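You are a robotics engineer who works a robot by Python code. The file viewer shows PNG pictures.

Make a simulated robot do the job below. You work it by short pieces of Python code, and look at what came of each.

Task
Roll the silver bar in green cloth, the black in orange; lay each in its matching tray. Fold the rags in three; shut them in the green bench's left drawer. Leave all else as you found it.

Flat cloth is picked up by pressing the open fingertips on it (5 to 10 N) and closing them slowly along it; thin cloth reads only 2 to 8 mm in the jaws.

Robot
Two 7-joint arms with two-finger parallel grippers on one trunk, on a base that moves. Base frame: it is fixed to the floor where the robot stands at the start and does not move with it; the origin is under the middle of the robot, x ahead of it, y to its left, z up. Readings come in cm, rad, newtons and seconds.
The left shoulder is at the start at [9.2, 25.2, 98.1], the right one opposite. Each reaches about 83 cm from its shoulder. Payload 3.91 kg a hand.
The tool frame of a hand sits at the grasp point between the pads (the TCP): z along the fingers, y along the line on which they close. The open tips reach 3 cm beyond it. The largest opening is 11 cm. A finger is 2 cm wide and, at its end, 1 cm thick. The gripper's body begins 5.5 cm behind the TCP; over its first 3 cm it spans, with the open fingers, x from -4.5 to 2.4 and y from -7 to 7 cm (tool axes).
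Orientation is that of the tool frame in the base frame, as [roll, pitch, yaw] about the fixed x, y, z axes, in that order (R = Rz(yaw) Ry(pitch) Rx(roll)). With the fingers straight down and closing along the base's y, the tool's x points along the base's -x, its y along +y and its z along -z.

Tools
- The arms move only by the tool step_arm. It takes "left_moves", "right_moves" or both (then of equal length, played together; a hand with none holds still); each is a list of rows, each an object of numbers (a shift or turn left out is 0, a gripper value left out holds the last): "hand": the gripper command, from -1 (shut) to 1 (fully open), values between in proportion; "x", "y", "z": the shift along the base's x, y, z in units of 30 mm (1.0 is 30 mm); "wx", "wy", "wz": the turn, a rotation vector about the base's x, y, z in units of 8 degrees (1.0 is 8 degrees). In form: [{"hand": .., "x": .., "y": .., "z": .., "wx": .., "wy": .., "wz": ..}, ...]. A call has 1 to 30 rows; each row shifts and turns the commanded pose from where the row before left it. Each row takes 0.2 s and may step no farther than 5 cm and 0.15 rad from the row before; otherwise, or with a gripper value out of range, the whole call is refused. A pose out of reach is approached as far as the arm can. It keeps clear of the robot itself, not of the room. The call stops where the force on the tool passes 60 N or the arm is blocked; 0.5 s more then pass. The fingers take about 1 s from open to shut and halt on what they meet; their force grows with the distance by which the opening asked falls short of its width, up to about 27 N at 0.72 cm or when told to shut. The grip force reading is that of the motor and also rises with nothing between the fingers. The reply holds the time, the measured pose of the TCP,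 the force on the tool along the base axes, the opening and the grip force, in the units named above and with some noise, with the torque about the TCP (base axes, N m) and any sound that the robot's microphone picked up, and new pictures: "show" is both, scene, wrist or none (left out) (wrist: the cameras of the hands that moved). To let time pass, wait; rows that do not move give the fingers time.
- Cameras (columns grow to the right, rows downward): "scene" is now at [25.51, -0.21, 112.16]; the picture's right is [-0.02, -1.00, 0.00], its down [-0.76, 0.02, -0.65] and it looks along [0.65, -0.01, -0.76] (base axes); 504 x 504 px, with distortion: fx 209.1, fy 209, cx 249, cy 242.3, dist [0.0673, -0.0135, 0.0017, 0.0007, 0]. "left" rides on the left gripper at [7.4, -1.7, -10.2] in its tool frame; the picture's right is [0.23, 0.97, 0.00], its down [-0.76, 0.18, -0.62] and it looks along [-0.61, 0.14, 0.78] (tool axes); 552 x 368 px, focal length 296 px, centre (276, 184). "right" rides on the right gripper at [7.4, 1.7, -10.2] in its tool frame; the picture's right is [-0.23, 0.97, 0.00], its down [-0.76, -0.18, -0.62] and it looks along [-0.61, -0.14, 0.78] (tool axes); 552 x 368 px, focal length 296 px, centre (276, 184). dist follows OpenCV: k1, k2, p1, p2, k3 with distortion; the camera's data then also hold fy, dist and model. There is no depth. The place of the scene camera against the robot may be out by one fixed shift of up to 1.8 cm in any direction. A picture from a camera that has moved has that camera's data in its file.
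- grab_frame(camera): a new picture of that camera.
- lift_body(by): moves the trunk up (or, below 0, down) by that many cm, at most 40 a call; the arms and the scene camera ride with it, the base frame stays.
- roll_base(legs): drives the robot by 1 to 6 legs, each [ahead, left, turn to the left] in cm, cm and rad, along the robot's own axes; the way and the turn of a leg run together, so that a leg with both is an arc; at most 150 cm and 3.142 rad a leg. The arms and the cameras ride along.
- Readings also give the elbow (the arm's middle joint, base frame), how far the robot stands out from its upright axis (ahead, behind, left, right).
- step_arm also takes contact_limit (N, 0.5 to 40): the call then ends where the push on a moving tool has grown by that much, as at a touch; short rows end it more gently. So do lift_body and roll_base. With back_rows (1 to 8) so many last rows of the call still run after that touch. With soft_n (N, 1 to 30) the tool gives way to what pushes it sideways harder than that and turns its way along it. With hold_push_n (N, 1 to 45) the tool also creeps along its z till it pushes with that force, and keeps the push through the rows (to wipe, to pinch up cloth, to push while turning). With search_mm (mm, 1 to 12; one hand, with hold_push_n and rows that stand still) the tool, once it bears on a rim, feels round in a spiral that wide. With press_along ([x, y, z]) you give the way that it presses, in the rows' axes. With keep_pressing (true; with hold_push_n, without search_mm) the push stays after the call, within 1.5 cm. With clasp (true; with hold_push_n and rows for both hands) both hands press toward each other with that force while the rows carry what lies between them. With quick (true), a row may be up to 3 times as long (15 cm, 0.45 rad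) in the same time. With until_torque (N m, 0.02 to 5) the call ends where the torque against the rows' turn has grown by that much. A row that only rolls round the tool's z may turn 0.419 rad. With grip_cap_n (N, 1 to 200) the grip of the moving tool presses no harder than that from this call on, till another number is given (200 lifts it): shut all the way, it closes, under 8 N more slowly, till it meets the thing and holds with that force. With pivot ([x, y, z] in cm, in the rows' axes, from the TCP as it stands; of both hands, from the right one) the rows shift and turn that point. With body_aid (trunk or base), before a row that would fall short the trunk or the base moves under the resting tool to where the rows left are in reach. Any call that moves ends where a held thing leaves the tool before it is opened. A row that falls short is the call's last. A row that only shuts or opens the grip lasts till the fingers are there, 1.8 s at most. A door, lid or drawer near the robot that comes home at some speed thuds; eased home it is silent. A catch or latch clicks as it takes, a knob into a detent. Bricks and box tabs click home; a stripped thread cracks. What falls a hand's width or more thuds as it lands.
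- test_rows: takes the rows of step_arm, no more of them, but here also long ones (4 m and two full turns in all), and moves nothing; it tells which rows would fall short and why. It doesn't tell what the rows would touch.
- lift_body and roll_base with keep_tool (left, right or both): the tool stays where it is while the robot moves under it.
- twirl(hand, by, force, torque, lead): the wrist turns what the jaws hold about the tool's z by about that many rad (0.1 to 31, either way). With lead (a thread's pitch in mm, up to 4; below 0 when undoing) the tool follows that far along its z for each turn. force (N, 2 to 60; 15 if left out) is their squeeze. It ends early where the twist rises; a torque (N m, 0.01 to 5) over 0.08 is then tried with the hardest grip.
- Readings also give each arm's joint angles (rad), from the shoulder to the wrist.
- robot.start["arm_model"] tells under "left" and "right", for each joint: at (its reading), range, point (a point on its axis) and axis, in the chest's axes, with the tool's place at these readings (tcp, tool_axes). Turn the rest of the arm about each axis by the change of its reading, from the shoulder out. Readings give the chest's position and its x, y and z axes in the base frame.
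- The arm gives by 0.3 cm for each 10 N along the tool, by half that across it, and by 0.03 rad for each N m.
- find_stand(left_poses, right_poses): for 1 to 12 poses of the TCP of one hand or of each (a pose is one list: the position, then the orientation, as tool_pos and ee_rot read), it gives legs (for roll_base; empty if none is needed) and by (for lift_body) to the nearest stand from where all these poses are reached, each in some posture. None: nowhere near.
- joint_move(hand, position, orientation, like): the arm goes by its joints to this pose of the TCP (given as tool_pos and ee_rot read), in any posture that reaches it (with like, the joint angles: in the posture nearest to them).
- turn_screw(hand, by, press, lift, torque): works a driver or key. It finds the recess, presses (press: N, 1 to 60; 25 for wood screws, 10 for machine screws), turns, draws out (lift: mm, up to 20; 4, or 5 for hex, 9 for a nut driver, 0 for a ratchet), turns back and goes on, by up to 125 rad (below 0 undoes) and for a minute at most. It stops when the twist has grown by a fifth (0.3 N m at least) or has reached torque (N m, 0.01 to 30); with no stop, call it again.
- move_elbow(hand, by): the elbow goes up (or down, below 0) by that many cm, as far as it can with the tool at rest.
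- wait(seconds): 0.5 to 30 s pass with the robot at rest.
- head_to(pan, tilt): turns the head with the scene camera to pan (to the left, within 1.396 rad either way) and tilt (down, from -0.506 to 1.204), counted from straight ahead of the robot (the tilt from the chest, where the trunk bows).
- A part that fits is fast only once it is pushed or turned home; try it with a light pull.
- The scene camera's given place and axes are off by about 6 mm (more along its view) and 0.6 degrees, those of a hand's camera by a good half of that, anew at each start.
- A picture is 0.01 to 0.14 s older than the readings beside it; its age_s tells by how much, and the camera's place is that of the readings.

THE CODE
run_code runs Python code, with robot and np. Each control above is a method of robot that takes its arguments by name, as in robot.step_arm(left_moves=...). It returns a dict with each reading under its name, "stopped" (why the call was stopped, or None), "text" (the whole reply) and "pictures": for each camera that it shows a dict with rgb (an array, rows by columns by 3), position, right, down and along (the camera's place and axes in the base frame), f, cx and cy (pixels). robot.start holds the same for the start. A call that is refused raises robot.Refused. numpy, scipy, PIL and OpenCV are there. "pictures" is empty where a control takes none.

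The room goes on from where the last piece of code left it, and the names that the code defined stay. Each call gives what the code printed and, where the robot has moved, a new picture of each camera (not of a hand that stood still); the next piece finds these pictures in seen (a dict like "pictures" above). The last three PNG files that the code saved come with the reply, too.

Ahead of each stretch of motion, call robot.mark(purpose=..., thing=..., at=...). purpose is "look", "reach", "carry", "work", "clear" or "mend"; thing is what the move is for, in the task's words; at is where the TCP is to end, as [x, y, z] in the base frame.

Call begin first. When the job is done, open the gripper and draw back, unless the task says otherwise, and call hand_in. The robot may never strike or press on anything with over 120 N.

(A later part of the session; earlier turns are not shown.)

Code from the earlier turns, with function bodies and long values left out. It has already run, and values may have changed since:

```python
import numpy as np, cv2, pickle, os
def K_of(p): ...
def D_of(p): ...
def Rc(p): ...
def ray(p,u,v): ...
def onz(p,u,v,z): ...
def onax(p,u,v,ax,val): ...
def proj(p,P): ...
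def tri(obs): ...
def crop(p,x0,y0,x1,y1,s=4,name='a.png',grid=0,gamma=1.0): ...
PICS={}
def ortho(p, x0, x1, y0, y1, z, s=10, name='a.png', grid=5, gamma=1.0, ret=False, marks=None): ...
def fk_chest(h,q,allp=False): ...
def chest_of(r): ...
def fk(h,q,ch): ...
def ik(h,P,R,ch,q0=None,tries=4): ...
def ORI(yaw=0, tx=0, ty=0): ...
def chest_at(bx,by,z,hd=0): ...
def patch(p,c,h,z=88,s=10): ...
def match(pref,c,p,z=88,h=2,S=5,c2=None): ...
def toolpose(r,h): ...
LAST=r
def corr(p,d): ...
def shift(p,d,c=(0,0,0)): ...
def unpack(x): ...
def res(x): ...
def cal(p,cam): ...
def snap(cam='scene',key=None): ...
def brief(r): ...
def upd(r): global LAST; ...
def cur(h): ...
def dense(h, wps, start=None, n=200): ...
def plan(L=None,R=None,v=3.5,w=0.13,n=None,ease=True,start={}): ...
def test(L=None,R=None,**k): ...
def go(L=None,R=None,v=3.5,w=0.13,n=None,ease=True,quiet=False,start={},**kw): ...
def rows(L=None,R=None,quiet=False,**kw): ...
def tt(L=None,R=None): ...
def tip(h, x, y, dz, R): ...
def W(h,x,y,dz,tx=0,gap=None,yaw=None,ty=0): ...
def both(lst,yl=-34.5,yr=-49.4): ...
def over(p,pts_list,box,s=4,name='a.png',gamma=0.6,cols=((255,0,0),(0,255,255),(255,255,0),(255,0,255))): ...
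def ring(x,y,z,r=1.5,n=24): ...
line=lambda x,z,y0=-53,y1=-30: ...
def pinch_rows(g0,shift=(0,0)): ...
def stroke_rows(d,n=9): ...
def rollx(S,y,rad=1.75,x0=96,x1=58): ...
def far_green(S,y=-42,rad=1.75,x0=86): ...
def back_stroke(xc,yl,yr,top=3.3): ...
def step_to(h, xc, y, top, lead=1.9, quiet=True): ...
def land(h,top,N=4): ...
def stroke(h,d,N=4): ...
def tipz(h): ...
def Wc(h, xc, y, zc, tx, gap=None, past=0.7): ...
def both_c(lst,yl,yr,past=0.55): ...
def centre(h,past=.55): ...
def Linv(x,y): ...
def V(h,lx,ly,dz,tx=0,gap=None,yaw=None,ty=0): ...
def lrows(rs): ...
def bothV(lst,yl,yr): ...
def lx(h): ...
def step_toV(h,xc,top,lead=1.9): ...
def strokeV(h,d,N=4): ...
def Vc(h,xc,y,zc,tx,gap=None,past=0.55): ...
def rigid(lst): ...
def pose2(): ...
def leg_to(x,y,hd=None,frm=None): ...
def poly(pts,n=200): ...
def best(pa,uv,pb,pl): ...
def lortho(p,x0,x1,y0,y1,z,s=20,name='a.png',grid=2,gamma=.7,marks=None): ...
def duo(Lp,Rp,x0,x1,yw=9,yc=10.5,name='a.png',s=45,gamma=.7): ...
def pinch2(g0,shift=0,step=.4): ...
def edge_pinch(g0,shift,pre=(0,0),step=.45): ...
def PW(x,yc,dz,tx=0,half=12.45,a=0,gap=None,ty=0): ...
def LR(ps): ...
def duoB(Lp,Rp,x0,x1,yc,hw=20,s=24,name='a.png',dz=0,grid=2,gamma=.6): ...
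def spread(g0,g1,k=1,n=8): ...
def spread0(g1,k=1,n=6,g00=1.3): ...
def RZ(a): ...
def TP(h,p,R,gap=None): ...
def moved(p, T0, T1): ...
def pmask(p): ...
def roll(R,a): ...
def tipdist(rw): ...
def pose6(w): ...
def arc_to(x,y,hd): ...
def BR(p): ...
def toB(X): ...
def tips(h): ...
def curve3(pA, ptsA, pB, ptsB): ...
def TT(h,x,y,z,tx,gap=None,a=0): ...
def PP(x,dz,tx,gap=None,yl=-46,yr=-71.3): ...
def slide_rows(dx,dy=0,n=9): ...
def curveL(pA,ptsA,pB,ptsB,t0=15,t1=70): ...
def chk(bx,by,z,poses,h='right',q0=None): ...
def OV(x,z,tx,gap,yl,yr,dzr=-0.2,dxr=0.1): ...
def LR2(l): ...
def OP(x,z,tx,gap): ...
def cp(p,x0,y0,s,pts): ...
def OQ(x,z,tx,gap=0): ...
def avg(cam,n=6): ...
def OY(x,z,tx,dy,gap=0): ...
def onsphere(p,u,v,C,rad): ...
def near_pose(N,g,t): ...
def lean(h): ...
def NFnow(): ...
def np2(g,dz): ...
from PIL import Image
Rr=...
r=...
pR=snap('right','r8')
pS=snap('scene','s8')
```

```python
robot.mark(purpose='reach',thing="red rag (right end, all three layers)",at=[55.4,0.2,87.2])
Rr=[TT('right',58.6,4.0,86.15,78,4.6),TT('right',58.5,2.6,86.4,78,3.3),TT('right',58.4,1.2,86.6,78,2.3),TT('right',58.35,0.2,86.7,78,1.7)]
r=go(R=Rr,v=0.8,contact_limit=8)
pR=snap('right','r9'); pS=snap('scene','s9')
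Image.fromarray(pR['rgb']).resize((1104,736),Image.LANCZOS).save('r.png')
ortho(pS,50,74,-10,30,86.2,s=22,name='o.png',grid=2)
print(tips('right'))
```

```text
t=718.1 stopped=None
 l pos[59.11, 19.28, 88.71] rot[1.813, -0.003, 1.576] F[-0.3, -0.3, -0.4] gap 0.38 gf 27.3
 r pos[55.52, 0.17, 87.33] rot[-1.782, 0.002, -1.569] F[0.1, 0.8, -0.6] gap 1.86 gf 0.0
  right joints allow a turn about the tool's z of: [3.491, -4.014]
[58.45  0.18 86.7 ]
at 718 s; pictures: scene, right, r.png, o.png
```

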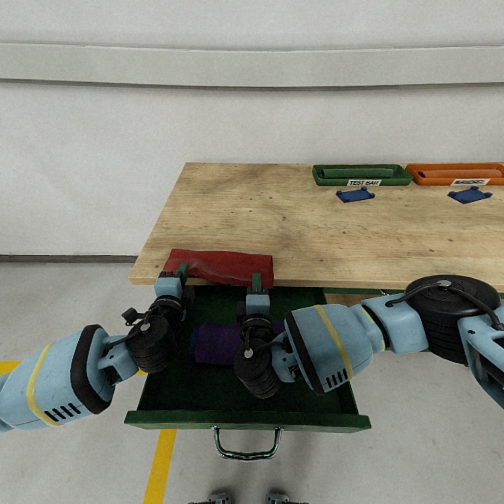

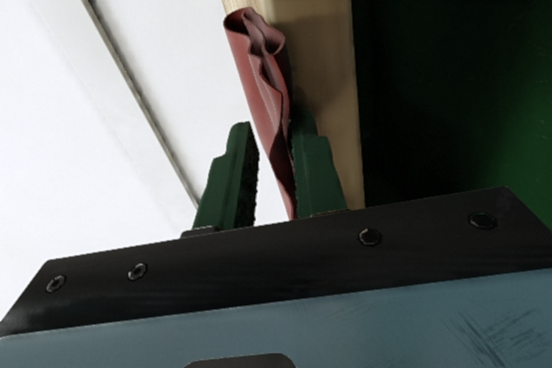

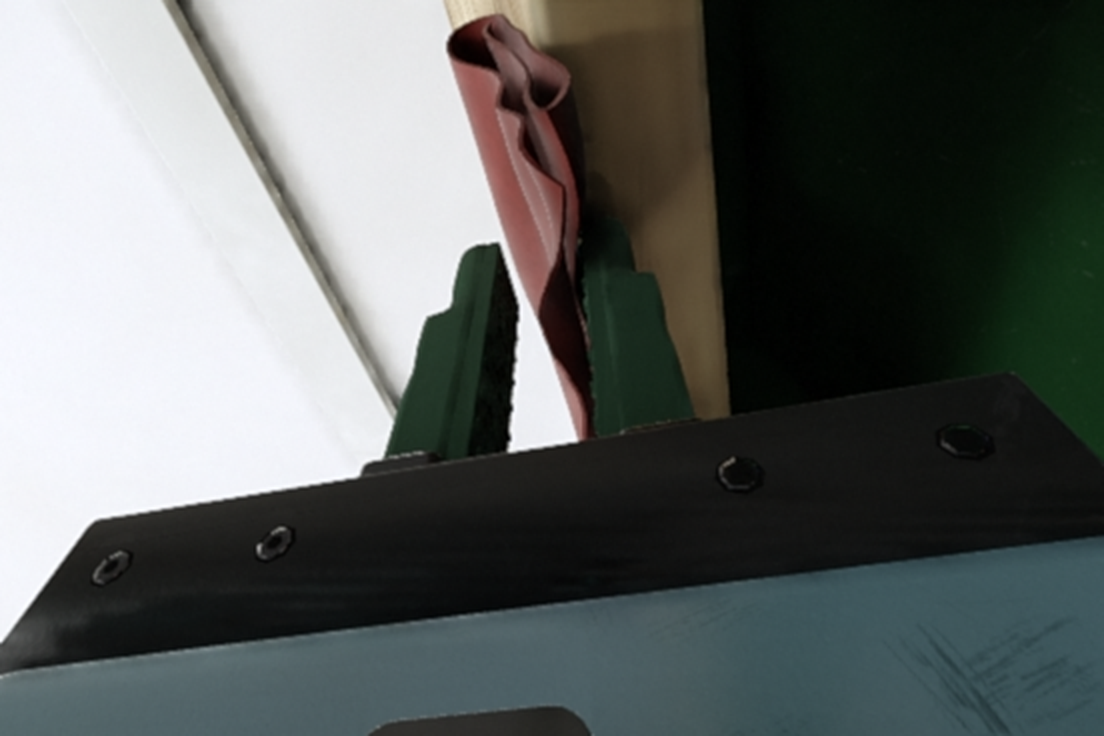

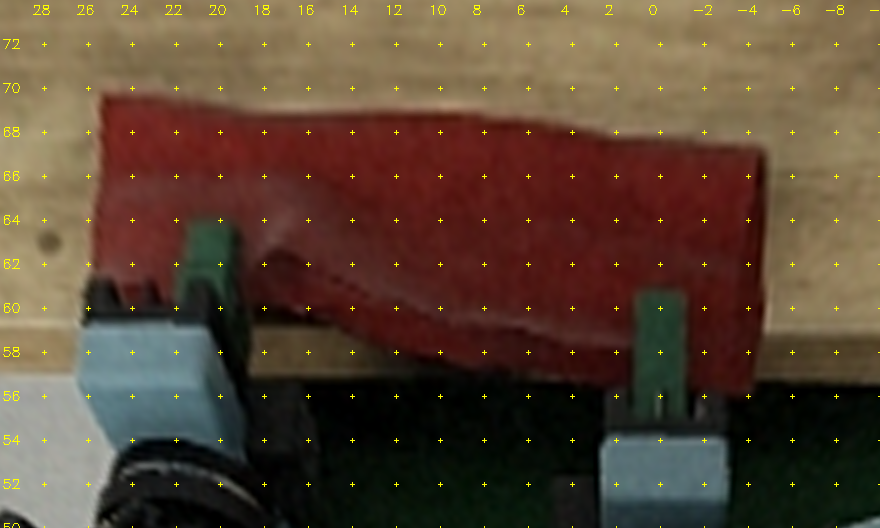

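```python
r=rows(R=[dict(gap=0),{},{}])
pR=snap('right','r10'); pS=snap('scene','s10')
Image.fromarray(pR['rgb']).resize((1104,736),Image.LANCZOS).save('r.png')
ortho(pS,50,74,-10,30,86.2,s=22,name='o.png',grid=2)
print(tips('right'),tips('left'))
ortho(pS,34,60,-22,26,72.2,s=20,name='o2.png',grid=2,gamma=.6)
```

```text
t=719.2 stopped=None
 l pos[59.09, 19.27, 88.68] rot[1.813, -0.003, 1.576] F[-0.3, -0.3, -0.4] gap 0.38 gf 27.0
 r pos[55.42, 0.2, 87.29] rot[-1.784, 0.0, -1.569] F[0.3, 0.7, -0.4] gap 0.30 gf 26.6
  right joints allow a turn about the tool's z of: [3.491, -4.014]
[58.35  0.21 86.66] [62.   19.29 87.96]
at 719 s; pictures: scene, right, r.png, o.png, o2.png
```

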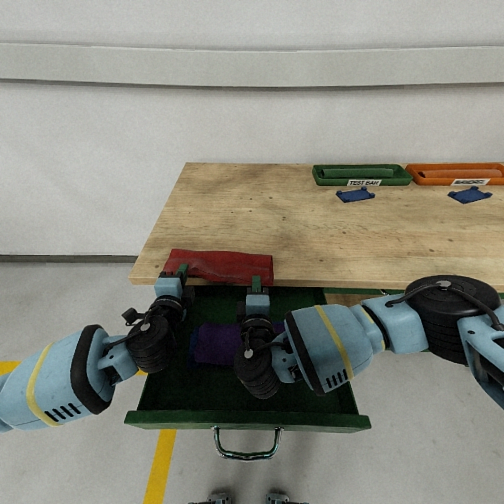

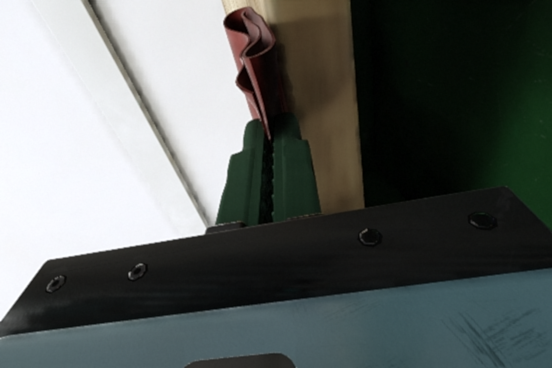

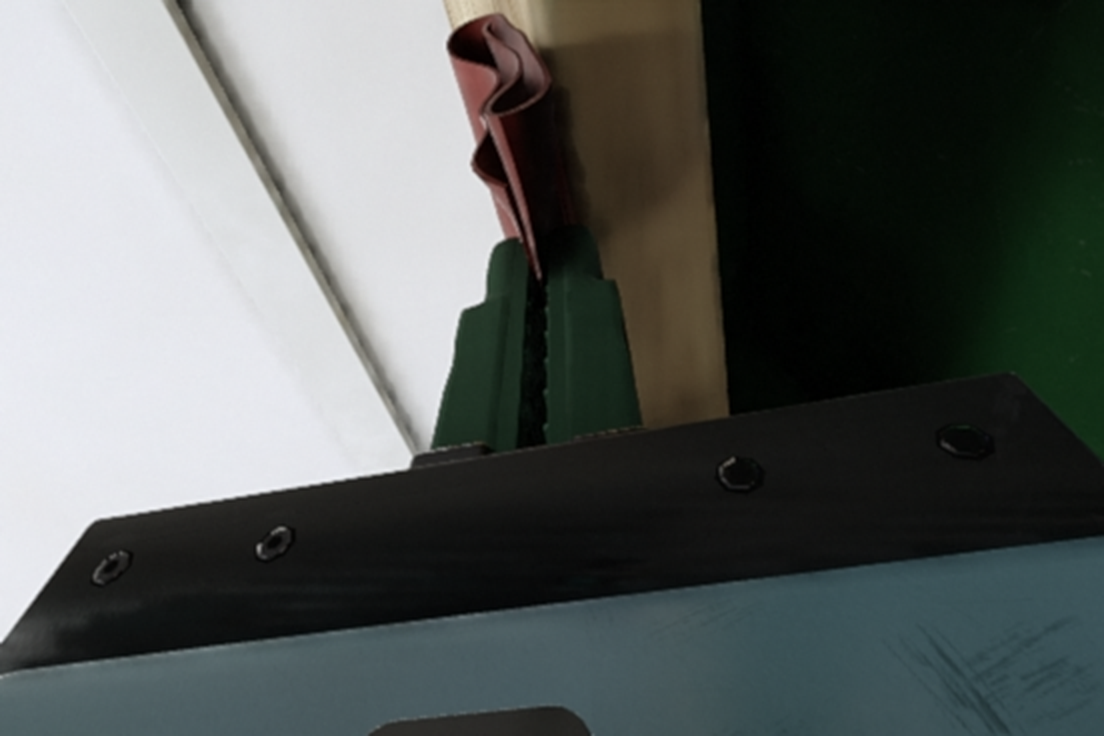

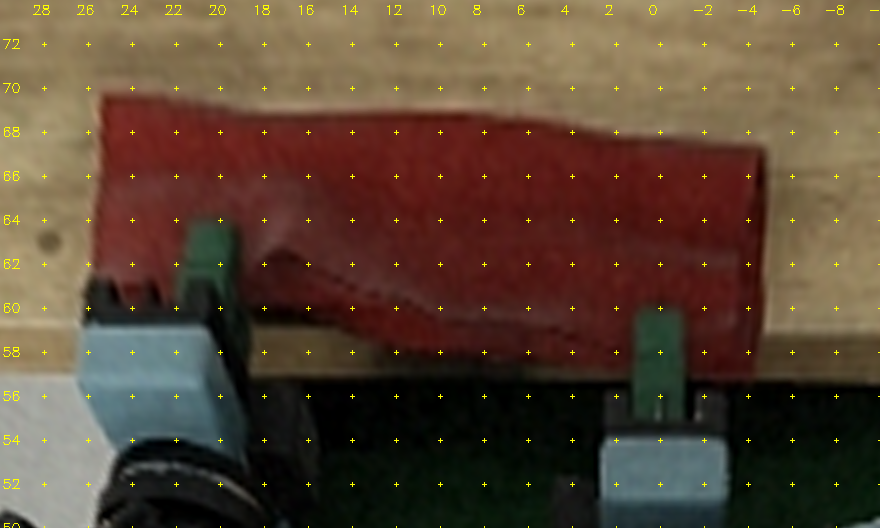

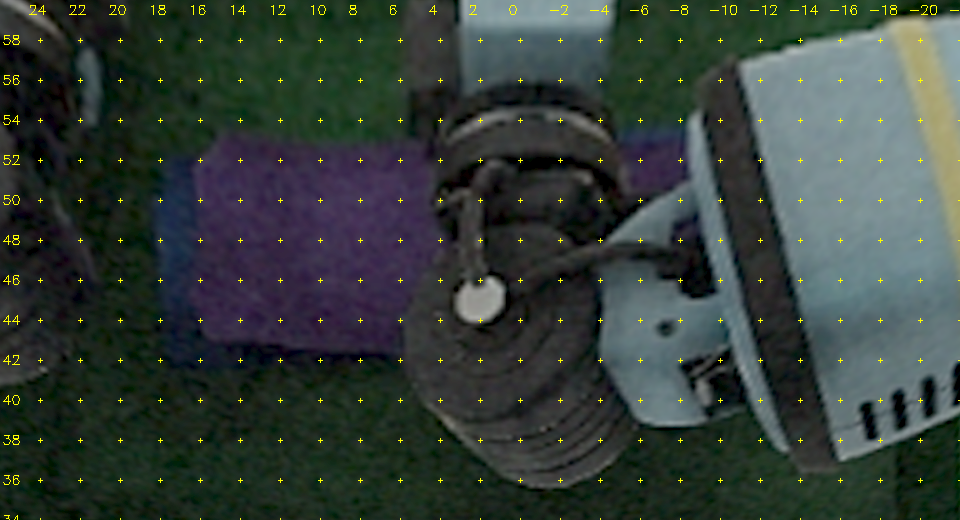

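```python
pa=avg('right',6)
crop(pa,205,0,325,170,6,'r.png',gamma=.65)
pb=avg('scene',6)
crop(pb,215,245,285,305,14,'s.png',gamma=.75)
```

```text
at 719 s; pictures: r.png, s.png
```

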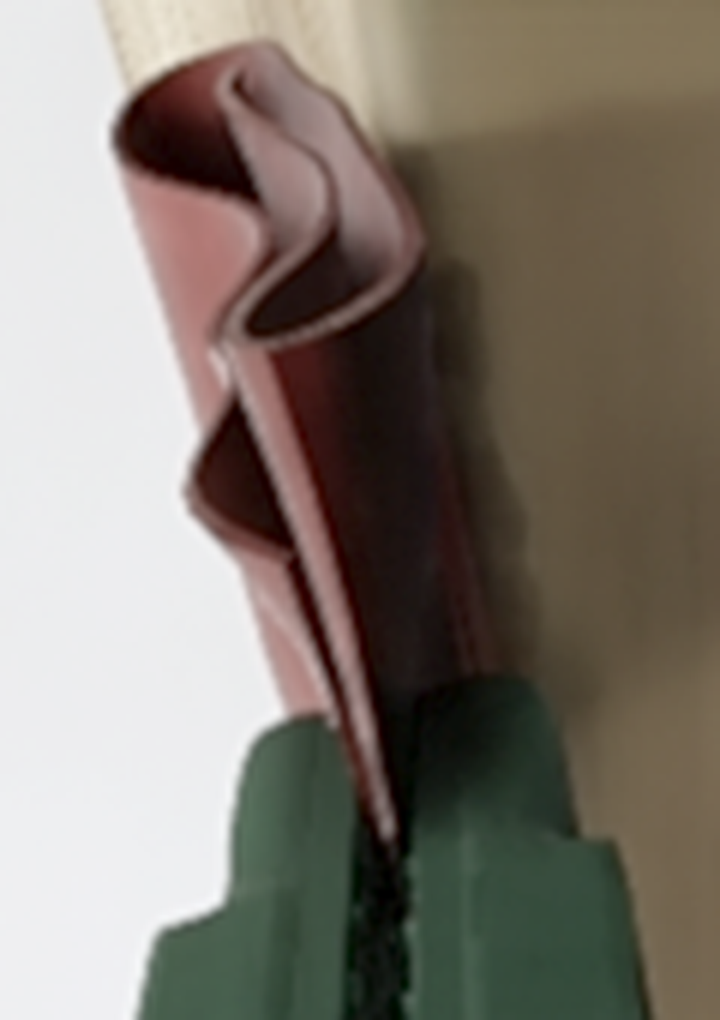

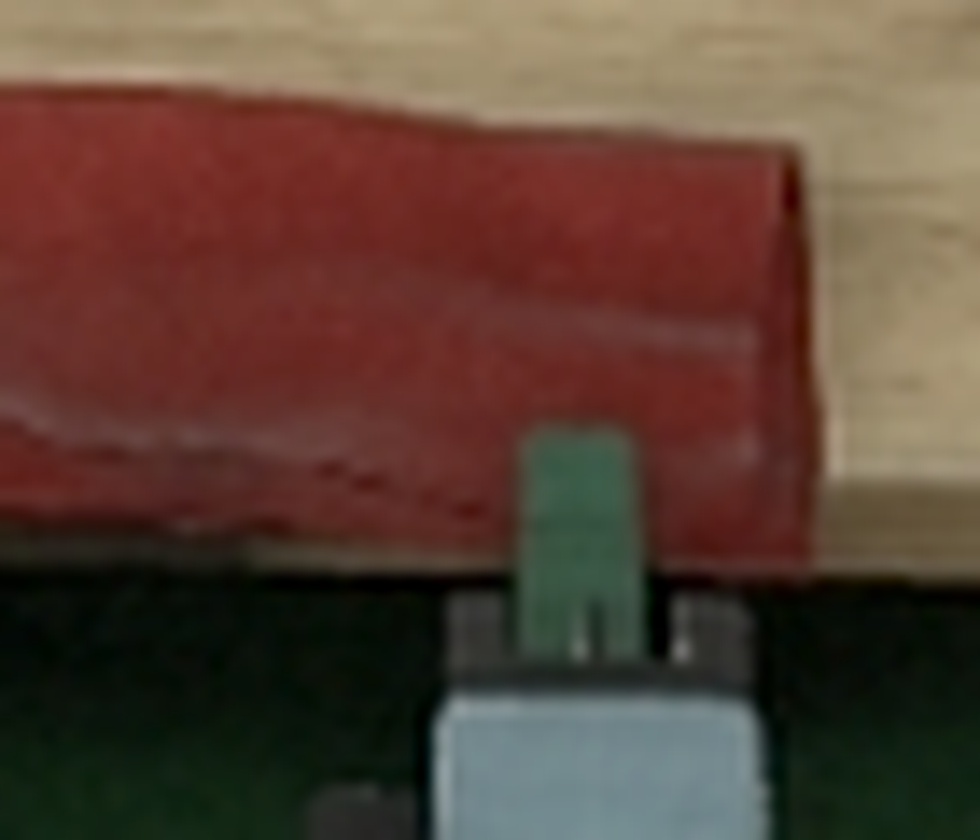

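```python
robot.mark(purpose='carry',thing='red rag into the left drawer',at=[51.5,10.8,85.5])
seq=[OV(60.6,90.2,73,18.8,-0.4,-0.4,-2.0),OV(58.4,93.4,63,16.5,-2.75,0.4,-1.3),OV(55.2,95.0,56,13.4,-5.9,0.6,-1.1),OV(53.6,92,53,11.4,-7.9,0.7,-1.1),OV(53.6,87.5,51,10.8,-8.5,0.7,-1.1),OV(54.1,83.6,50,10.8,-8.5,0.7,-1.1)]
a=LR2(seq)
if 'every row' in tt(**a):
    r=go(**a,v=2.0)
pR=snap('right','r11'); pS=snap('scene','s11'); pL=snap('left','l11')
Image.fromarray(pR['rgb']).resize((1104,736),Image.LANCZOS).save('r.png')
Image.fromarray(pL['rgb']).resize((1104,736),Image.LANCZOS).save('l.png')
crop(pS,170,260,340,390,6,'s.png',gamma=.7)
print(tips('right'),tips('left'))
```

```text
12 rows: left hand would fall short: row 3, 4, 5 (row 3: the arm would meet the other arm; short by 0.8 cm and 0.0 rad; the last pose is in reach with the trunk moved by -10.0 cm; with body_aid the robot looks for a place from which the rows are in reach)
right hand would fall short: row 4 (row 4: the arm would meet the other arm; short by 0.4 cm and 0.017 rad; another posture of the arm reaches the last pose; with body_aid the robot looks for a place from which the rows are in reach)
[58.35  0.21 86.66] [62.   19.29 87.96]
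at 719 s; pictures: scene, r.png, l.png, s.png
```

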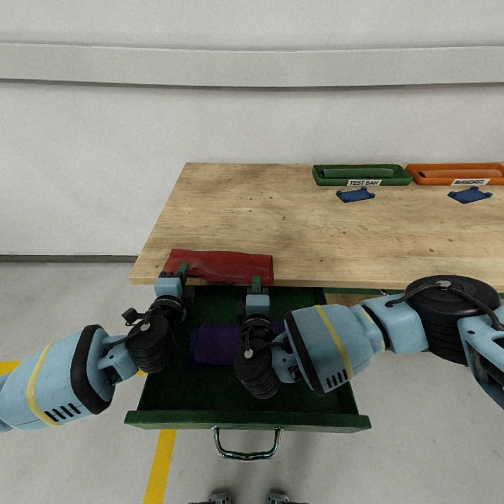

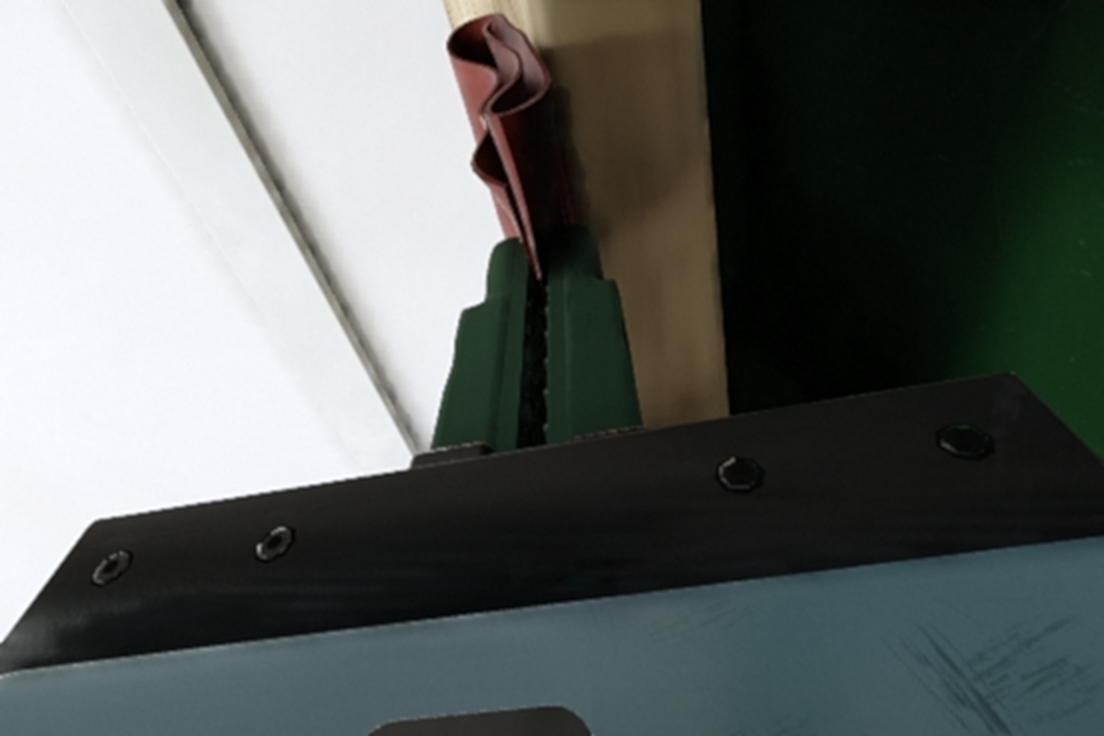

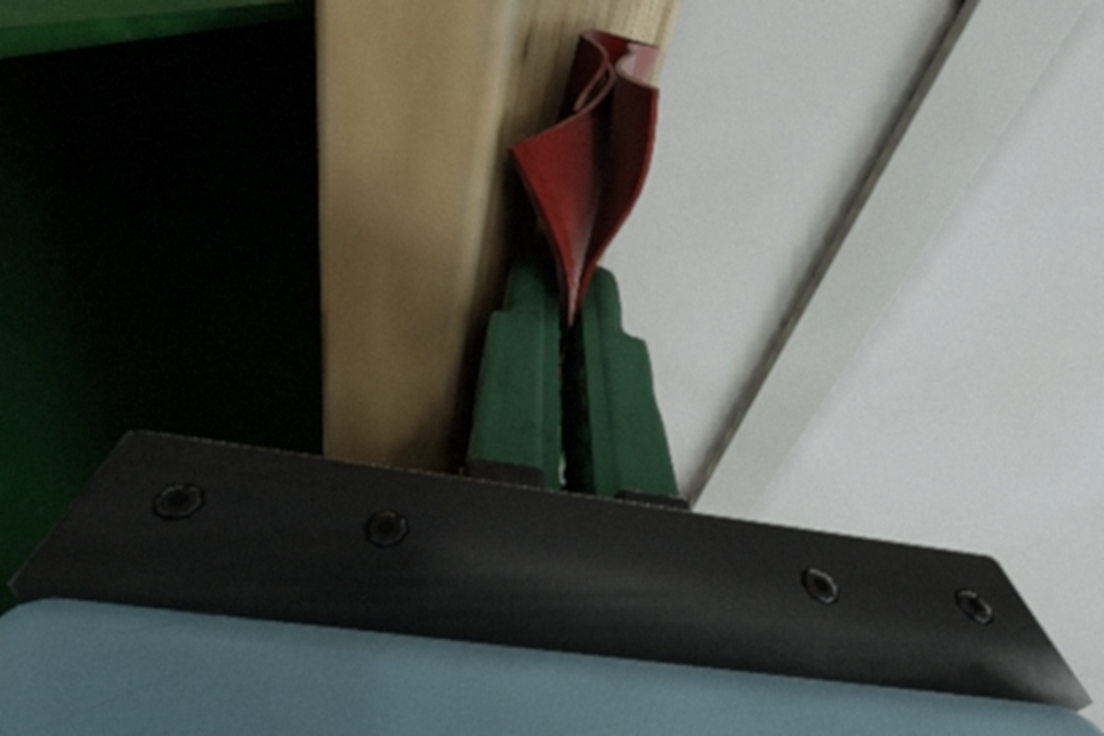

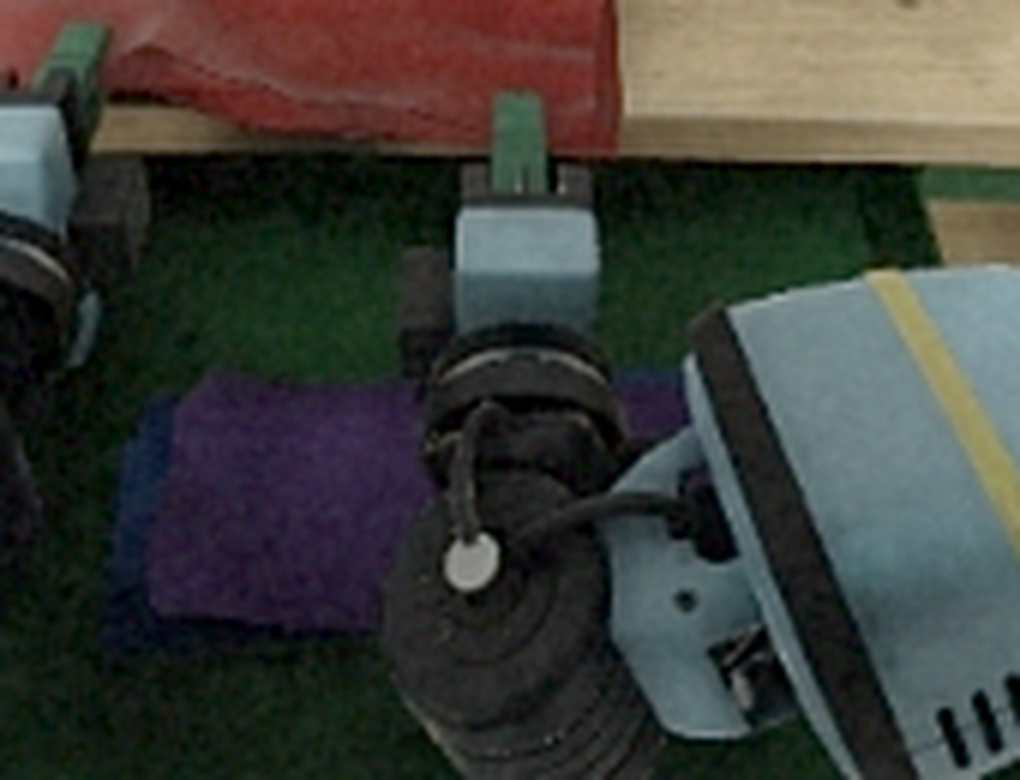

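```python
print('R only'); tt(R=a['R'])
for k in (1,2,3,4):
    print(k); tt(**LR2(seq[:k]))
seq2=[OV(60.6,90.2,73,19.3,0.1,-0.4,-2.0),OV(58.4,93.4,63,18.6,-0.65,0.4,-1.3),OV(55.2,95.0,56,16.4,-2.9,0.6,-1.1),OV(53.6,93,53,12.4,-6.9,0.7,-1.1),OV(53.6,87.5,51,10.8,-8.5,0.7,-1.1),OV(54.1,83.6,50,10.8,-8.5,0.7,-1.1)]
print('seq2');tt(**LR2(seq2))
print({k:v for k,v in LAST.items() if 'elbow' in k or 'joint' in k} if isinstance(LAST,dict) else LAST)
```

```text
R only
6 rows: every row is in reach
1
5 rows: left hand would fall short: row 4, 5 (row 4: the arm would meet the other arm; short by 4.0 cm and 0.017 rad; the last pose is in reach with the trunk moved by -5.0 cm; with body_aid the robot looks for a place from which the rows are in reach)
right hand would fall short: row 4 (row 4: the arm would meet the other arm; short by 0.5 cm and 0.017 rad; another posture of the arm reaches the last pose; with body_aid the robot looks for a place from which the rows are in reach)
2
8 rows: left hand would fall short: row 4, 5, 6 (row 4: the arm would meet the other arm; short by 2.8 cm and 0.0 rad; the last pose is in reach with the trunk moved by -5.0 cm; with body_aid the robot looks for a place from which the rows are in reach)
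right hand would fall short: row 5 (row 5: the arm would meet the other arm; short by 0.4 cm and 0.017 rad; another posture of the arm reaches the last pose; with body_aid the robot looks for a place from which the rows are in reach)
3
9 rows: left hand would fall short: row 4 (row 4: the arm would meet the other arm; short by 3.1 cm and 0.017 rad; the last pose is in reach with the trunk moved by -5.0 cm; with body_aid the robot looks for a place from which the rows are in reach)
4
10 rows: left hand would fall short: row 3, 4, 5, 6 (row 3: the arm would meet the other arm; short by 0.4 cm and 0.0 rad; the last pose is in reach with the trunk moved by -5.0 cm; with body_aid the robot looks for a place from which the rows are in reach)
right hand would fall short: row 5 (row 5: the arm would meet the other arm; short by 0.5 cm and 0.017 rad; another posture of the arm reaches the last pose; with body_aid the robot looks for a place from which the rows are in reach)
seq2
14 rows: left hand would fall short: row 3, 4, 5 (row 3: the arm would meet the other arm; short by 0.9 cm and 0.0 rad; the last pose is in reach with the trunk moved by -10.0 cm; with body_aid the robot looks for a place from which the rows are in reach)
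right hand would fall short: row 4 (row 4: the arm would meet the other arm; short by 0.4 cm and 0.017 rad; another posture of the arm reaches the last pose; with body_aid the robot looks for a place from which the rows are in reach)
{'left_joint angles': [0.89, 0.712, -1.199, 2.035, -0.579, -1.189, -0.086], 'left_elbow': [26.91, 46.72, 95.99], 'right_joint angles': [1.471, 0.223, -1.993, 1.84, -0.328, -1.737, 0.38], 'right_elbow': [41.7, -28.0, 102.91], "left joints allow a turn about the tool's z of": [3.84, -3.665], "right joints allow a turn about the tool's z of": [3.491, -4.014]}
at 719 s; pictures: scene
```

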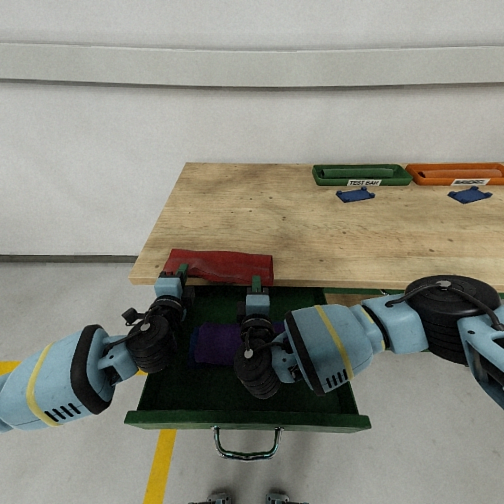

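```python
robot.mark(purpose='carry',thing='red rag into the left drawer',at=[51.8,10.8,85.5])
seq=[OV(60.6,90.2,73,0,18.8,-0.4,-0.4,-2.0),OV(58.4,93.4,63,0,16.5,-2.75,0.4,-1.3),OV(55.2,95.0,56,0,13.4,-5.9,0.6,-1.1),OV(53.6,92,53,0,11.4,-7.9,0.7,-1.1),OV(53.6,87.5,51,0,10.8,-8.5,0.7,-1.1),OV(54.1,83.6,50,0,10.8,-8.5,0.7,-1.1)]
a=LR2(seq)
print([np.round(p[0],1) for p in a['L']],[np.round(p[0],1) for p in a['R']])
if 'every row' in tt(**a):
    r=go(**a,v=2.0)
pR=snap('right','r11'); pS=snap('scene','s11'); pL=snap('left','l11')
Image.fromarray(pR['rgb']).resize((1104,736),Image.LANCZOS).save('r.png')
Image.fromarray(pL['rgb']).resize((1104,736),Image.LANCZOS).save('l.png')
crop(pS,170,260,340,390,6,'s.png',gamma=.7)
print(tips('right'),tips('left'))
```

```text
[array([57.7, 18.8, 91.1]), array([55.7, 16.5, 94.8]), array([52.7, 13.4, 96.7]), array([51.2, 11.4, 93.8]), array([51.3, 10.8, 89.4]), array([51.8, 10.8, 85.5])] [array([55.7, -0.4, 90.7]), array([54.4, -2.8, 95.2]), array([51.6, -5.9, 97.3]), array([50.1, -7.9, 94.5]), array([50.2, -8.5, 90.1]), array([50.7, -8.5, 86.2])]
6 rows: every row is in reach
t=722.6 stopped=None
 l pos[51.86, 10.77, 85.54] rot[2.271, 0.007, 1.571] F[0.1, -0.3, -0.3] gap 0.38 gf 26.6
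 r pos[50.72, -8.46, 86.21] rot[-2.262, 0.0, -1.569] F[0.1, 0.6, -0.4] gap 0.30 gf 26.8
  left joints allow a turn about the tool's z of: [4.014, -2.618]
  right joints allow a turn about the tool's z of: [4.189, -4.014]
[53.03 -8.46 84.3 ] [54.15 10.76 83.61]
at 723 s; pictures: scene, right, left, r.png, l.png, s.png
```

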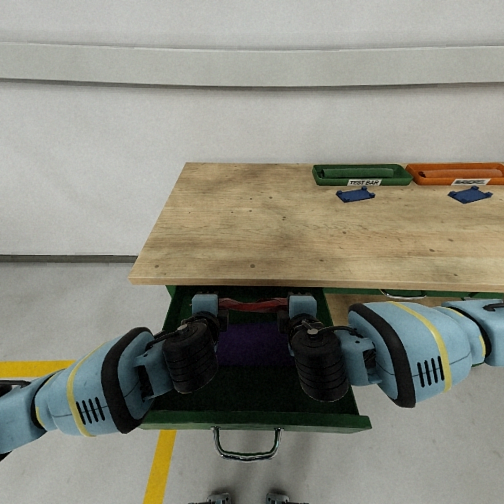

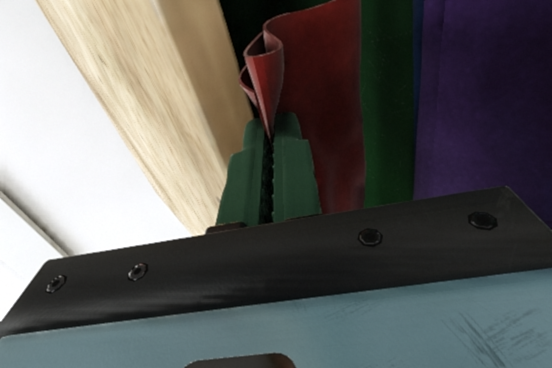

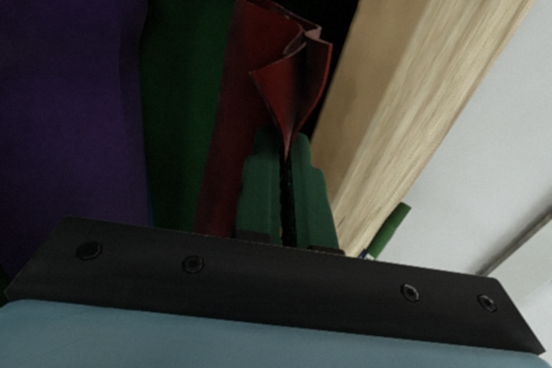

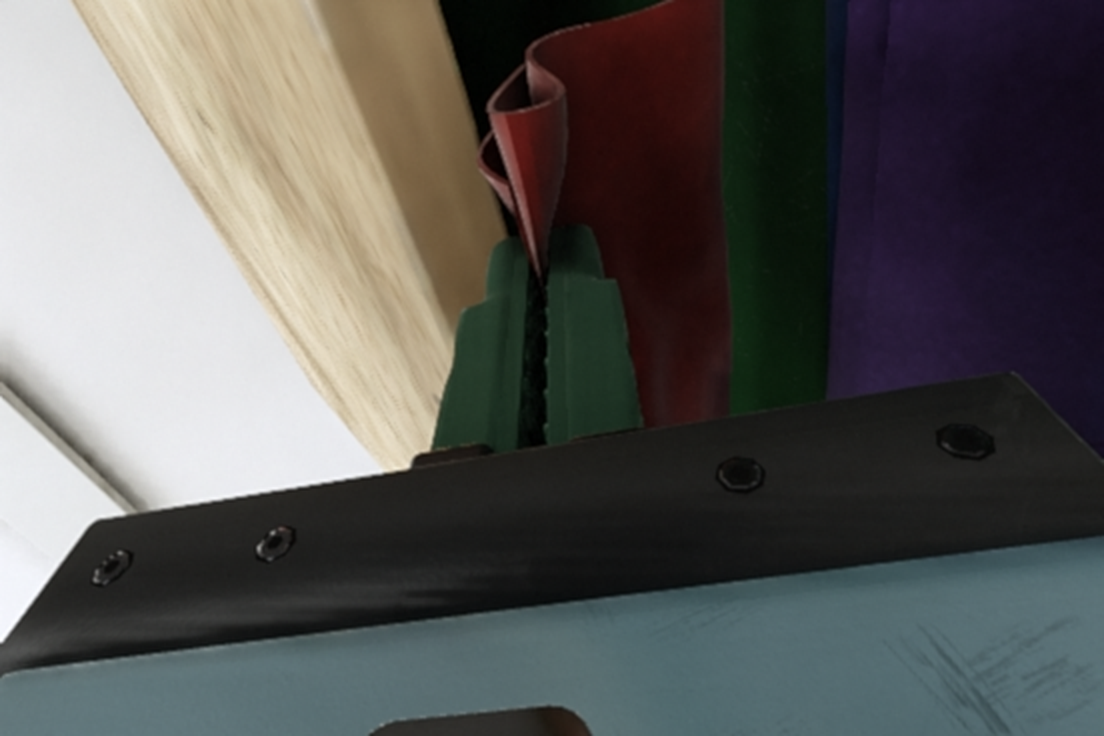

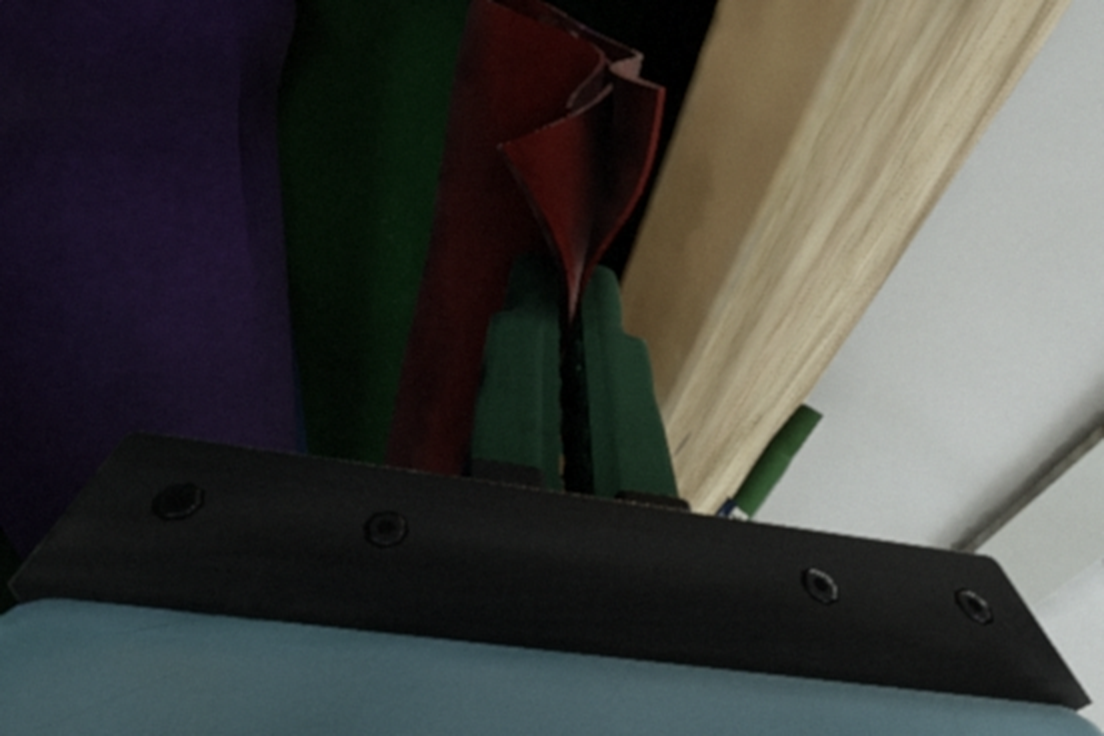

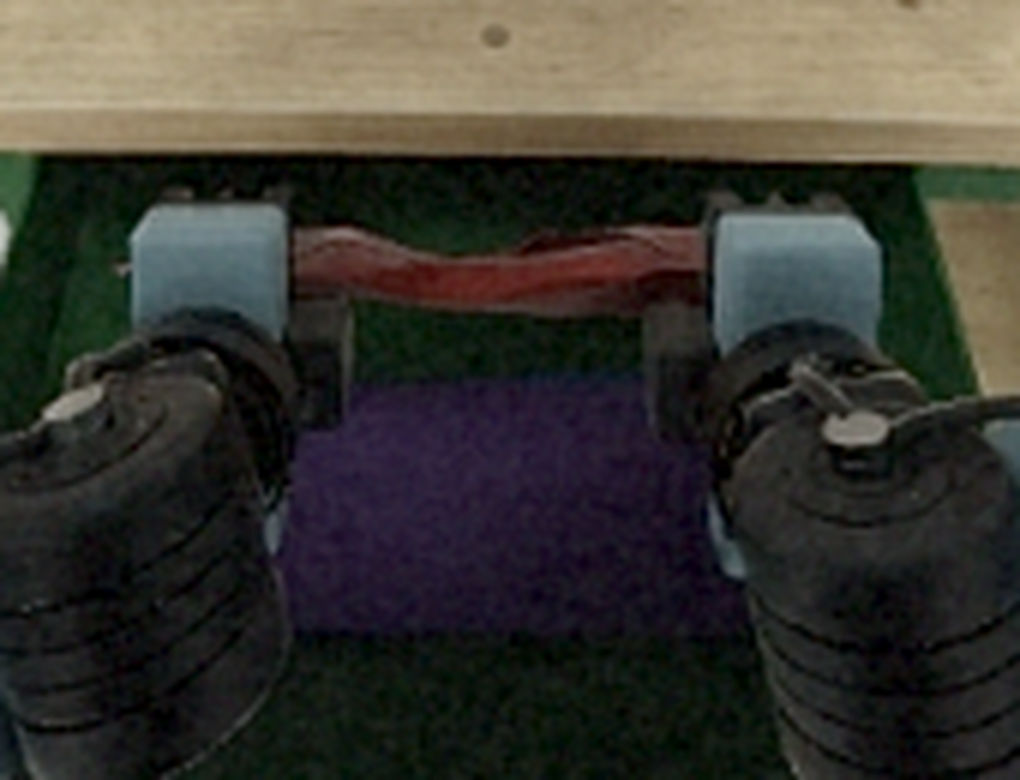

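```python
for p,uv in ((pR,(727/2,300/2)),(pL,(420/2,300/2)),(pS,(170+500/6,260+312/6))):
    print([tuple(np.round(onz(p,*uv,z),1).tolist()) for z in (75,76,77,78)])
robot.mark(purpose='carry',thing='red rag into the left drawer',at=[45.2,10.8,77])
seq=[OV(54.1,81.2,49,0,10.8,-8.5,0.7,-1.1),OV(53.4,79.5,48,0,10.8,-8.5,0.7,-1.1),OV(51.4,77.9,46,0,10.8,-8.5,0.6,-1.1),OV(49.4,76.8,44,0,10.8,-8.5,0.5,-1.1),OV(47.6,76.2,39,0,10.8,-8.5,0.3,-1.1)]
a=LR2(seq)
if 'every row' in tt(**a):
    r=go(**a,v=1.4)
pR=snap('right','r12'); pS=snap('scene','s12'); pL=snap('left','l12')
crop(pR,0,0,552,260,2,'r.png',gamma=.7);crop(pL,0,0,552,260,2,'l.png',gamma=.7)
crop(pS,170,280,340,400,6,'s.png',gamma=.7)
print(tips('right'),tips('left'))
```

```text
[(55.3, -1.0, 75.0), (54.5, -1.9, 76.0), (53.7, -2.8, 77.0), (52.9, -3.7, 78.0)]
[(57.8, 4.0, 75.0), (56.9, 4.9, 76.0), (55.9, 5.8, 77.0), (54.9, 6.7, 78.0)]
[(55.0, 0.6, 75.0), (54.5, 0.6, 76.0), (54.0, 0.6, 77.0), (53.5, 0.6, 78.0)]
3 rows: every row is in reach
t=725.3 stopped=None
 l pos[45.65, 10.88, 78.58] rot[2.465, 0.0, 1.564] F[0.0, -0.2, -0.2] gap 0.38 gf 27.2
 r pos[44.56, -8.51, 78.86] rot[-2.466, 0.0, -1.576] F[0.1, 0.9, -0.7] gap 0.30 gf 27.2
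  left joints allow a turn about the tool's z of: [4.014, -2.618]
  right joints allow a turn about the tool's z of: [4.014, -4.014]
[46.44 -8.52 76.52] [47.53 10.87 76.24]
at 725 s; pictures: scene, right, left, r.png, l.png, s.png
```

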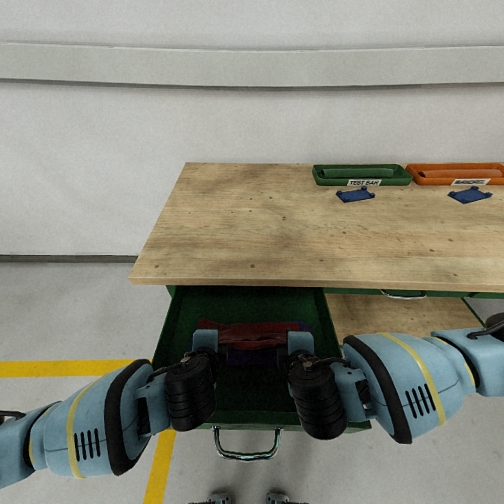

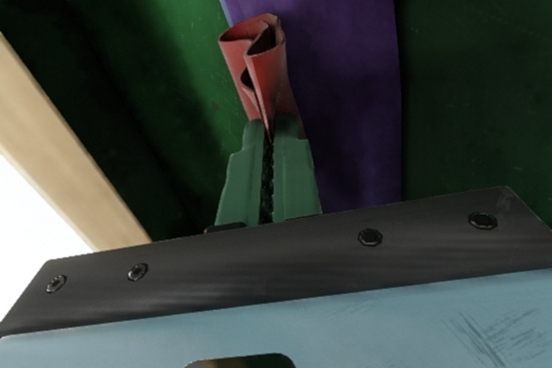

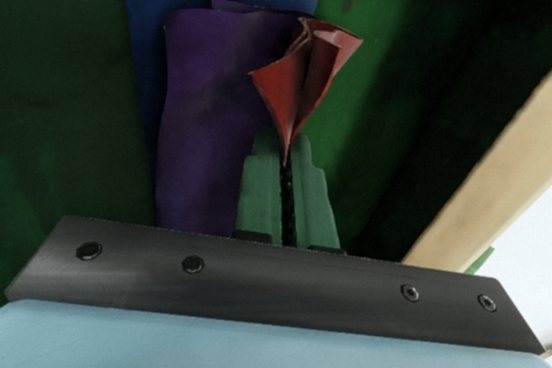

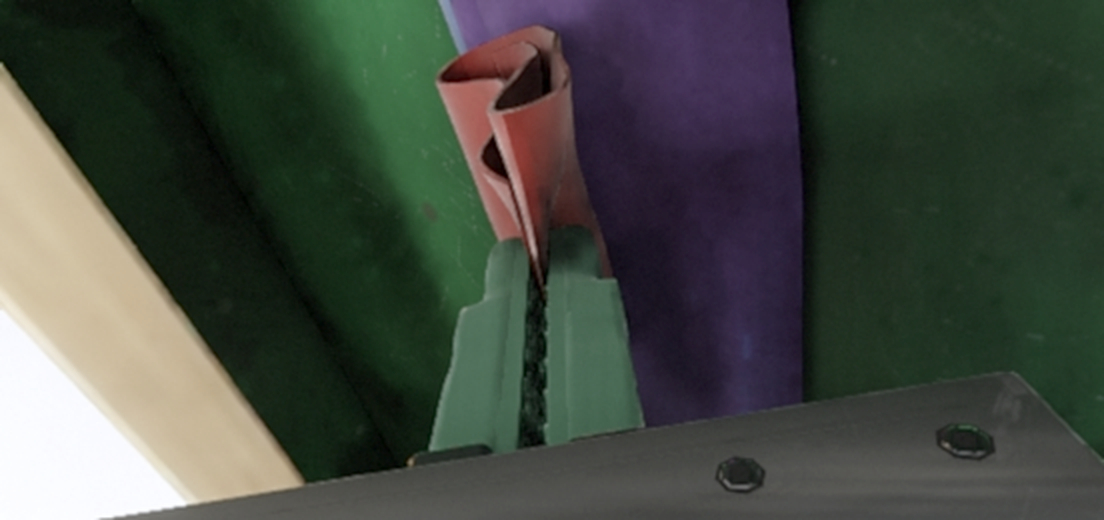

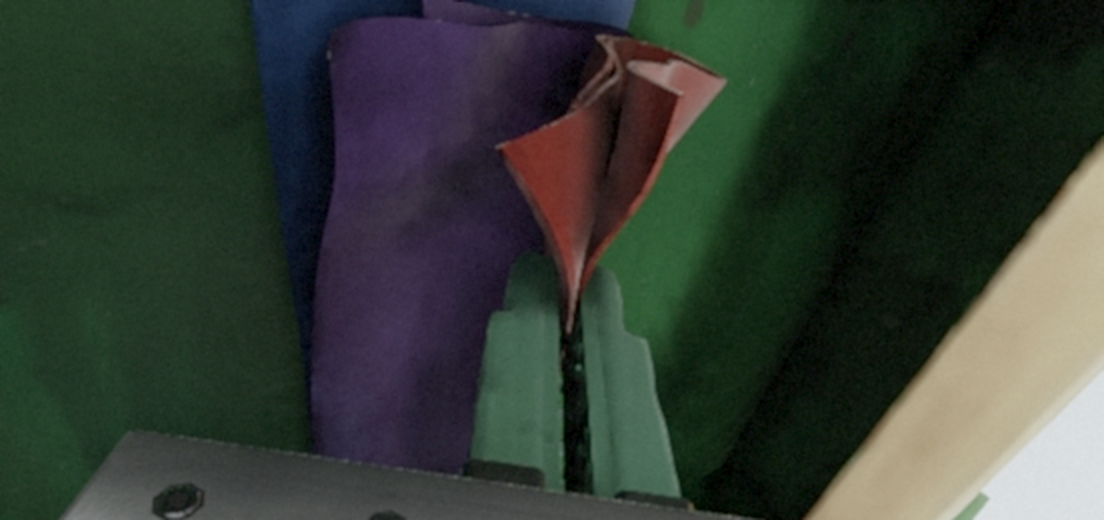

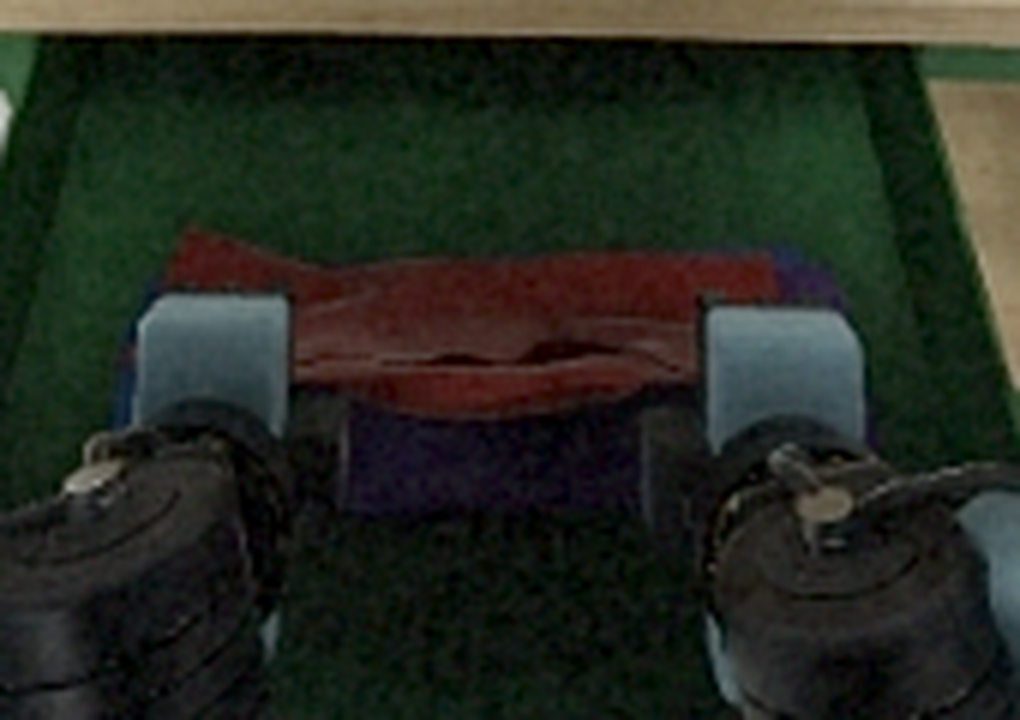

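```python
robot.mark(purpose='carry',thing='red rag into the left drawer',at=[44.7,10.8,76.9])
r=go(L=[TT('left',46.3,10.85,74.4,34,0)],R=[TT('right',45.0,-8.5,74.3,31,0)],v=1.0,contact_limit=6)
if not r['stopped']:
    robot.mark(purpose='clear',thing='red rag',at=[43.5,11.5,87])
    L=[TT('left',46.2,10.85,74.75,33,2.4),TT('left',44.3,10.85,75.3,27,2.4),TT('left',42.8,10.85,77.7,20,2.4),TT('left',44.5,11.5,84.5,22,2.4)]
    R=[TT('right',44.95,-8.5,74.65,30,2.4),TT('right',43.6,-8.5,75.3,23,2.4),TT('right',42.4,-8.5,77.7,18,2.4),TT('right',44.5,-9.2,84.5,22,2.4)]
    if 'every row' in tt(L,R):
        r=go(L=L[:1],R=R[:1],v=1.0,n=3,quiet=True)
        r=go(L=L[1:],R=R[1:],v=1.4)
pR=snap('right','r13'); pS=snap('scene','s13'); pL=snap('left','l13')
crop(pR,0,0,552,260,2,'r.png',gamma=.7);crop(pL,0,0,552,260,2,'l.png',gamma=.7)
crop(pS,170,280,340,400,6,'s.png',gamma=.7)
print(tips('right'),tips('left'))
```

```text
t=726.9 stopped=None
 l pos[44.63, 10.85, 76.85] rot[2.541, 0.0, 1.571] F[0.1, -0.5, -0.4] gap 0.38 gf 27.5
 r pos[43.53, -8.47, 76.89] rot[-2.597, 0.006, -1.571] F[0.2, 0.7, -0.5] gap 0.30 gf 27.2
  left joints allow a turn about the tool's z of: [4.014, -2.443]
  right joints allow a turn about the tool's z of: [4.014, -3.84]
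4 rows: every row is in reach
t=730.1 stopped=None
 l pos[43.37, 11.5, 87.28] rot[2.765, -0.002, 1.576] F[-0.2, -0.1, -0.3] gap 2.40 gf 0.0
 r pos[43.44, -9.22, 87.36] rot[-2.764, 0.005, -1.567] F[0.2, 0.7, -0.6] gap 2.40 gf 0.0
  left joints allow a turn about the tool's z of: [4.014, -3.491]
  right joints allow a turn about the tool's z of: [3.665, -3.84]
[44.55 -9.2  84.57] [44.47 11.51 84.49]
at 730 s; pictures: scene, right, left, r.png, l.png, s.png
```

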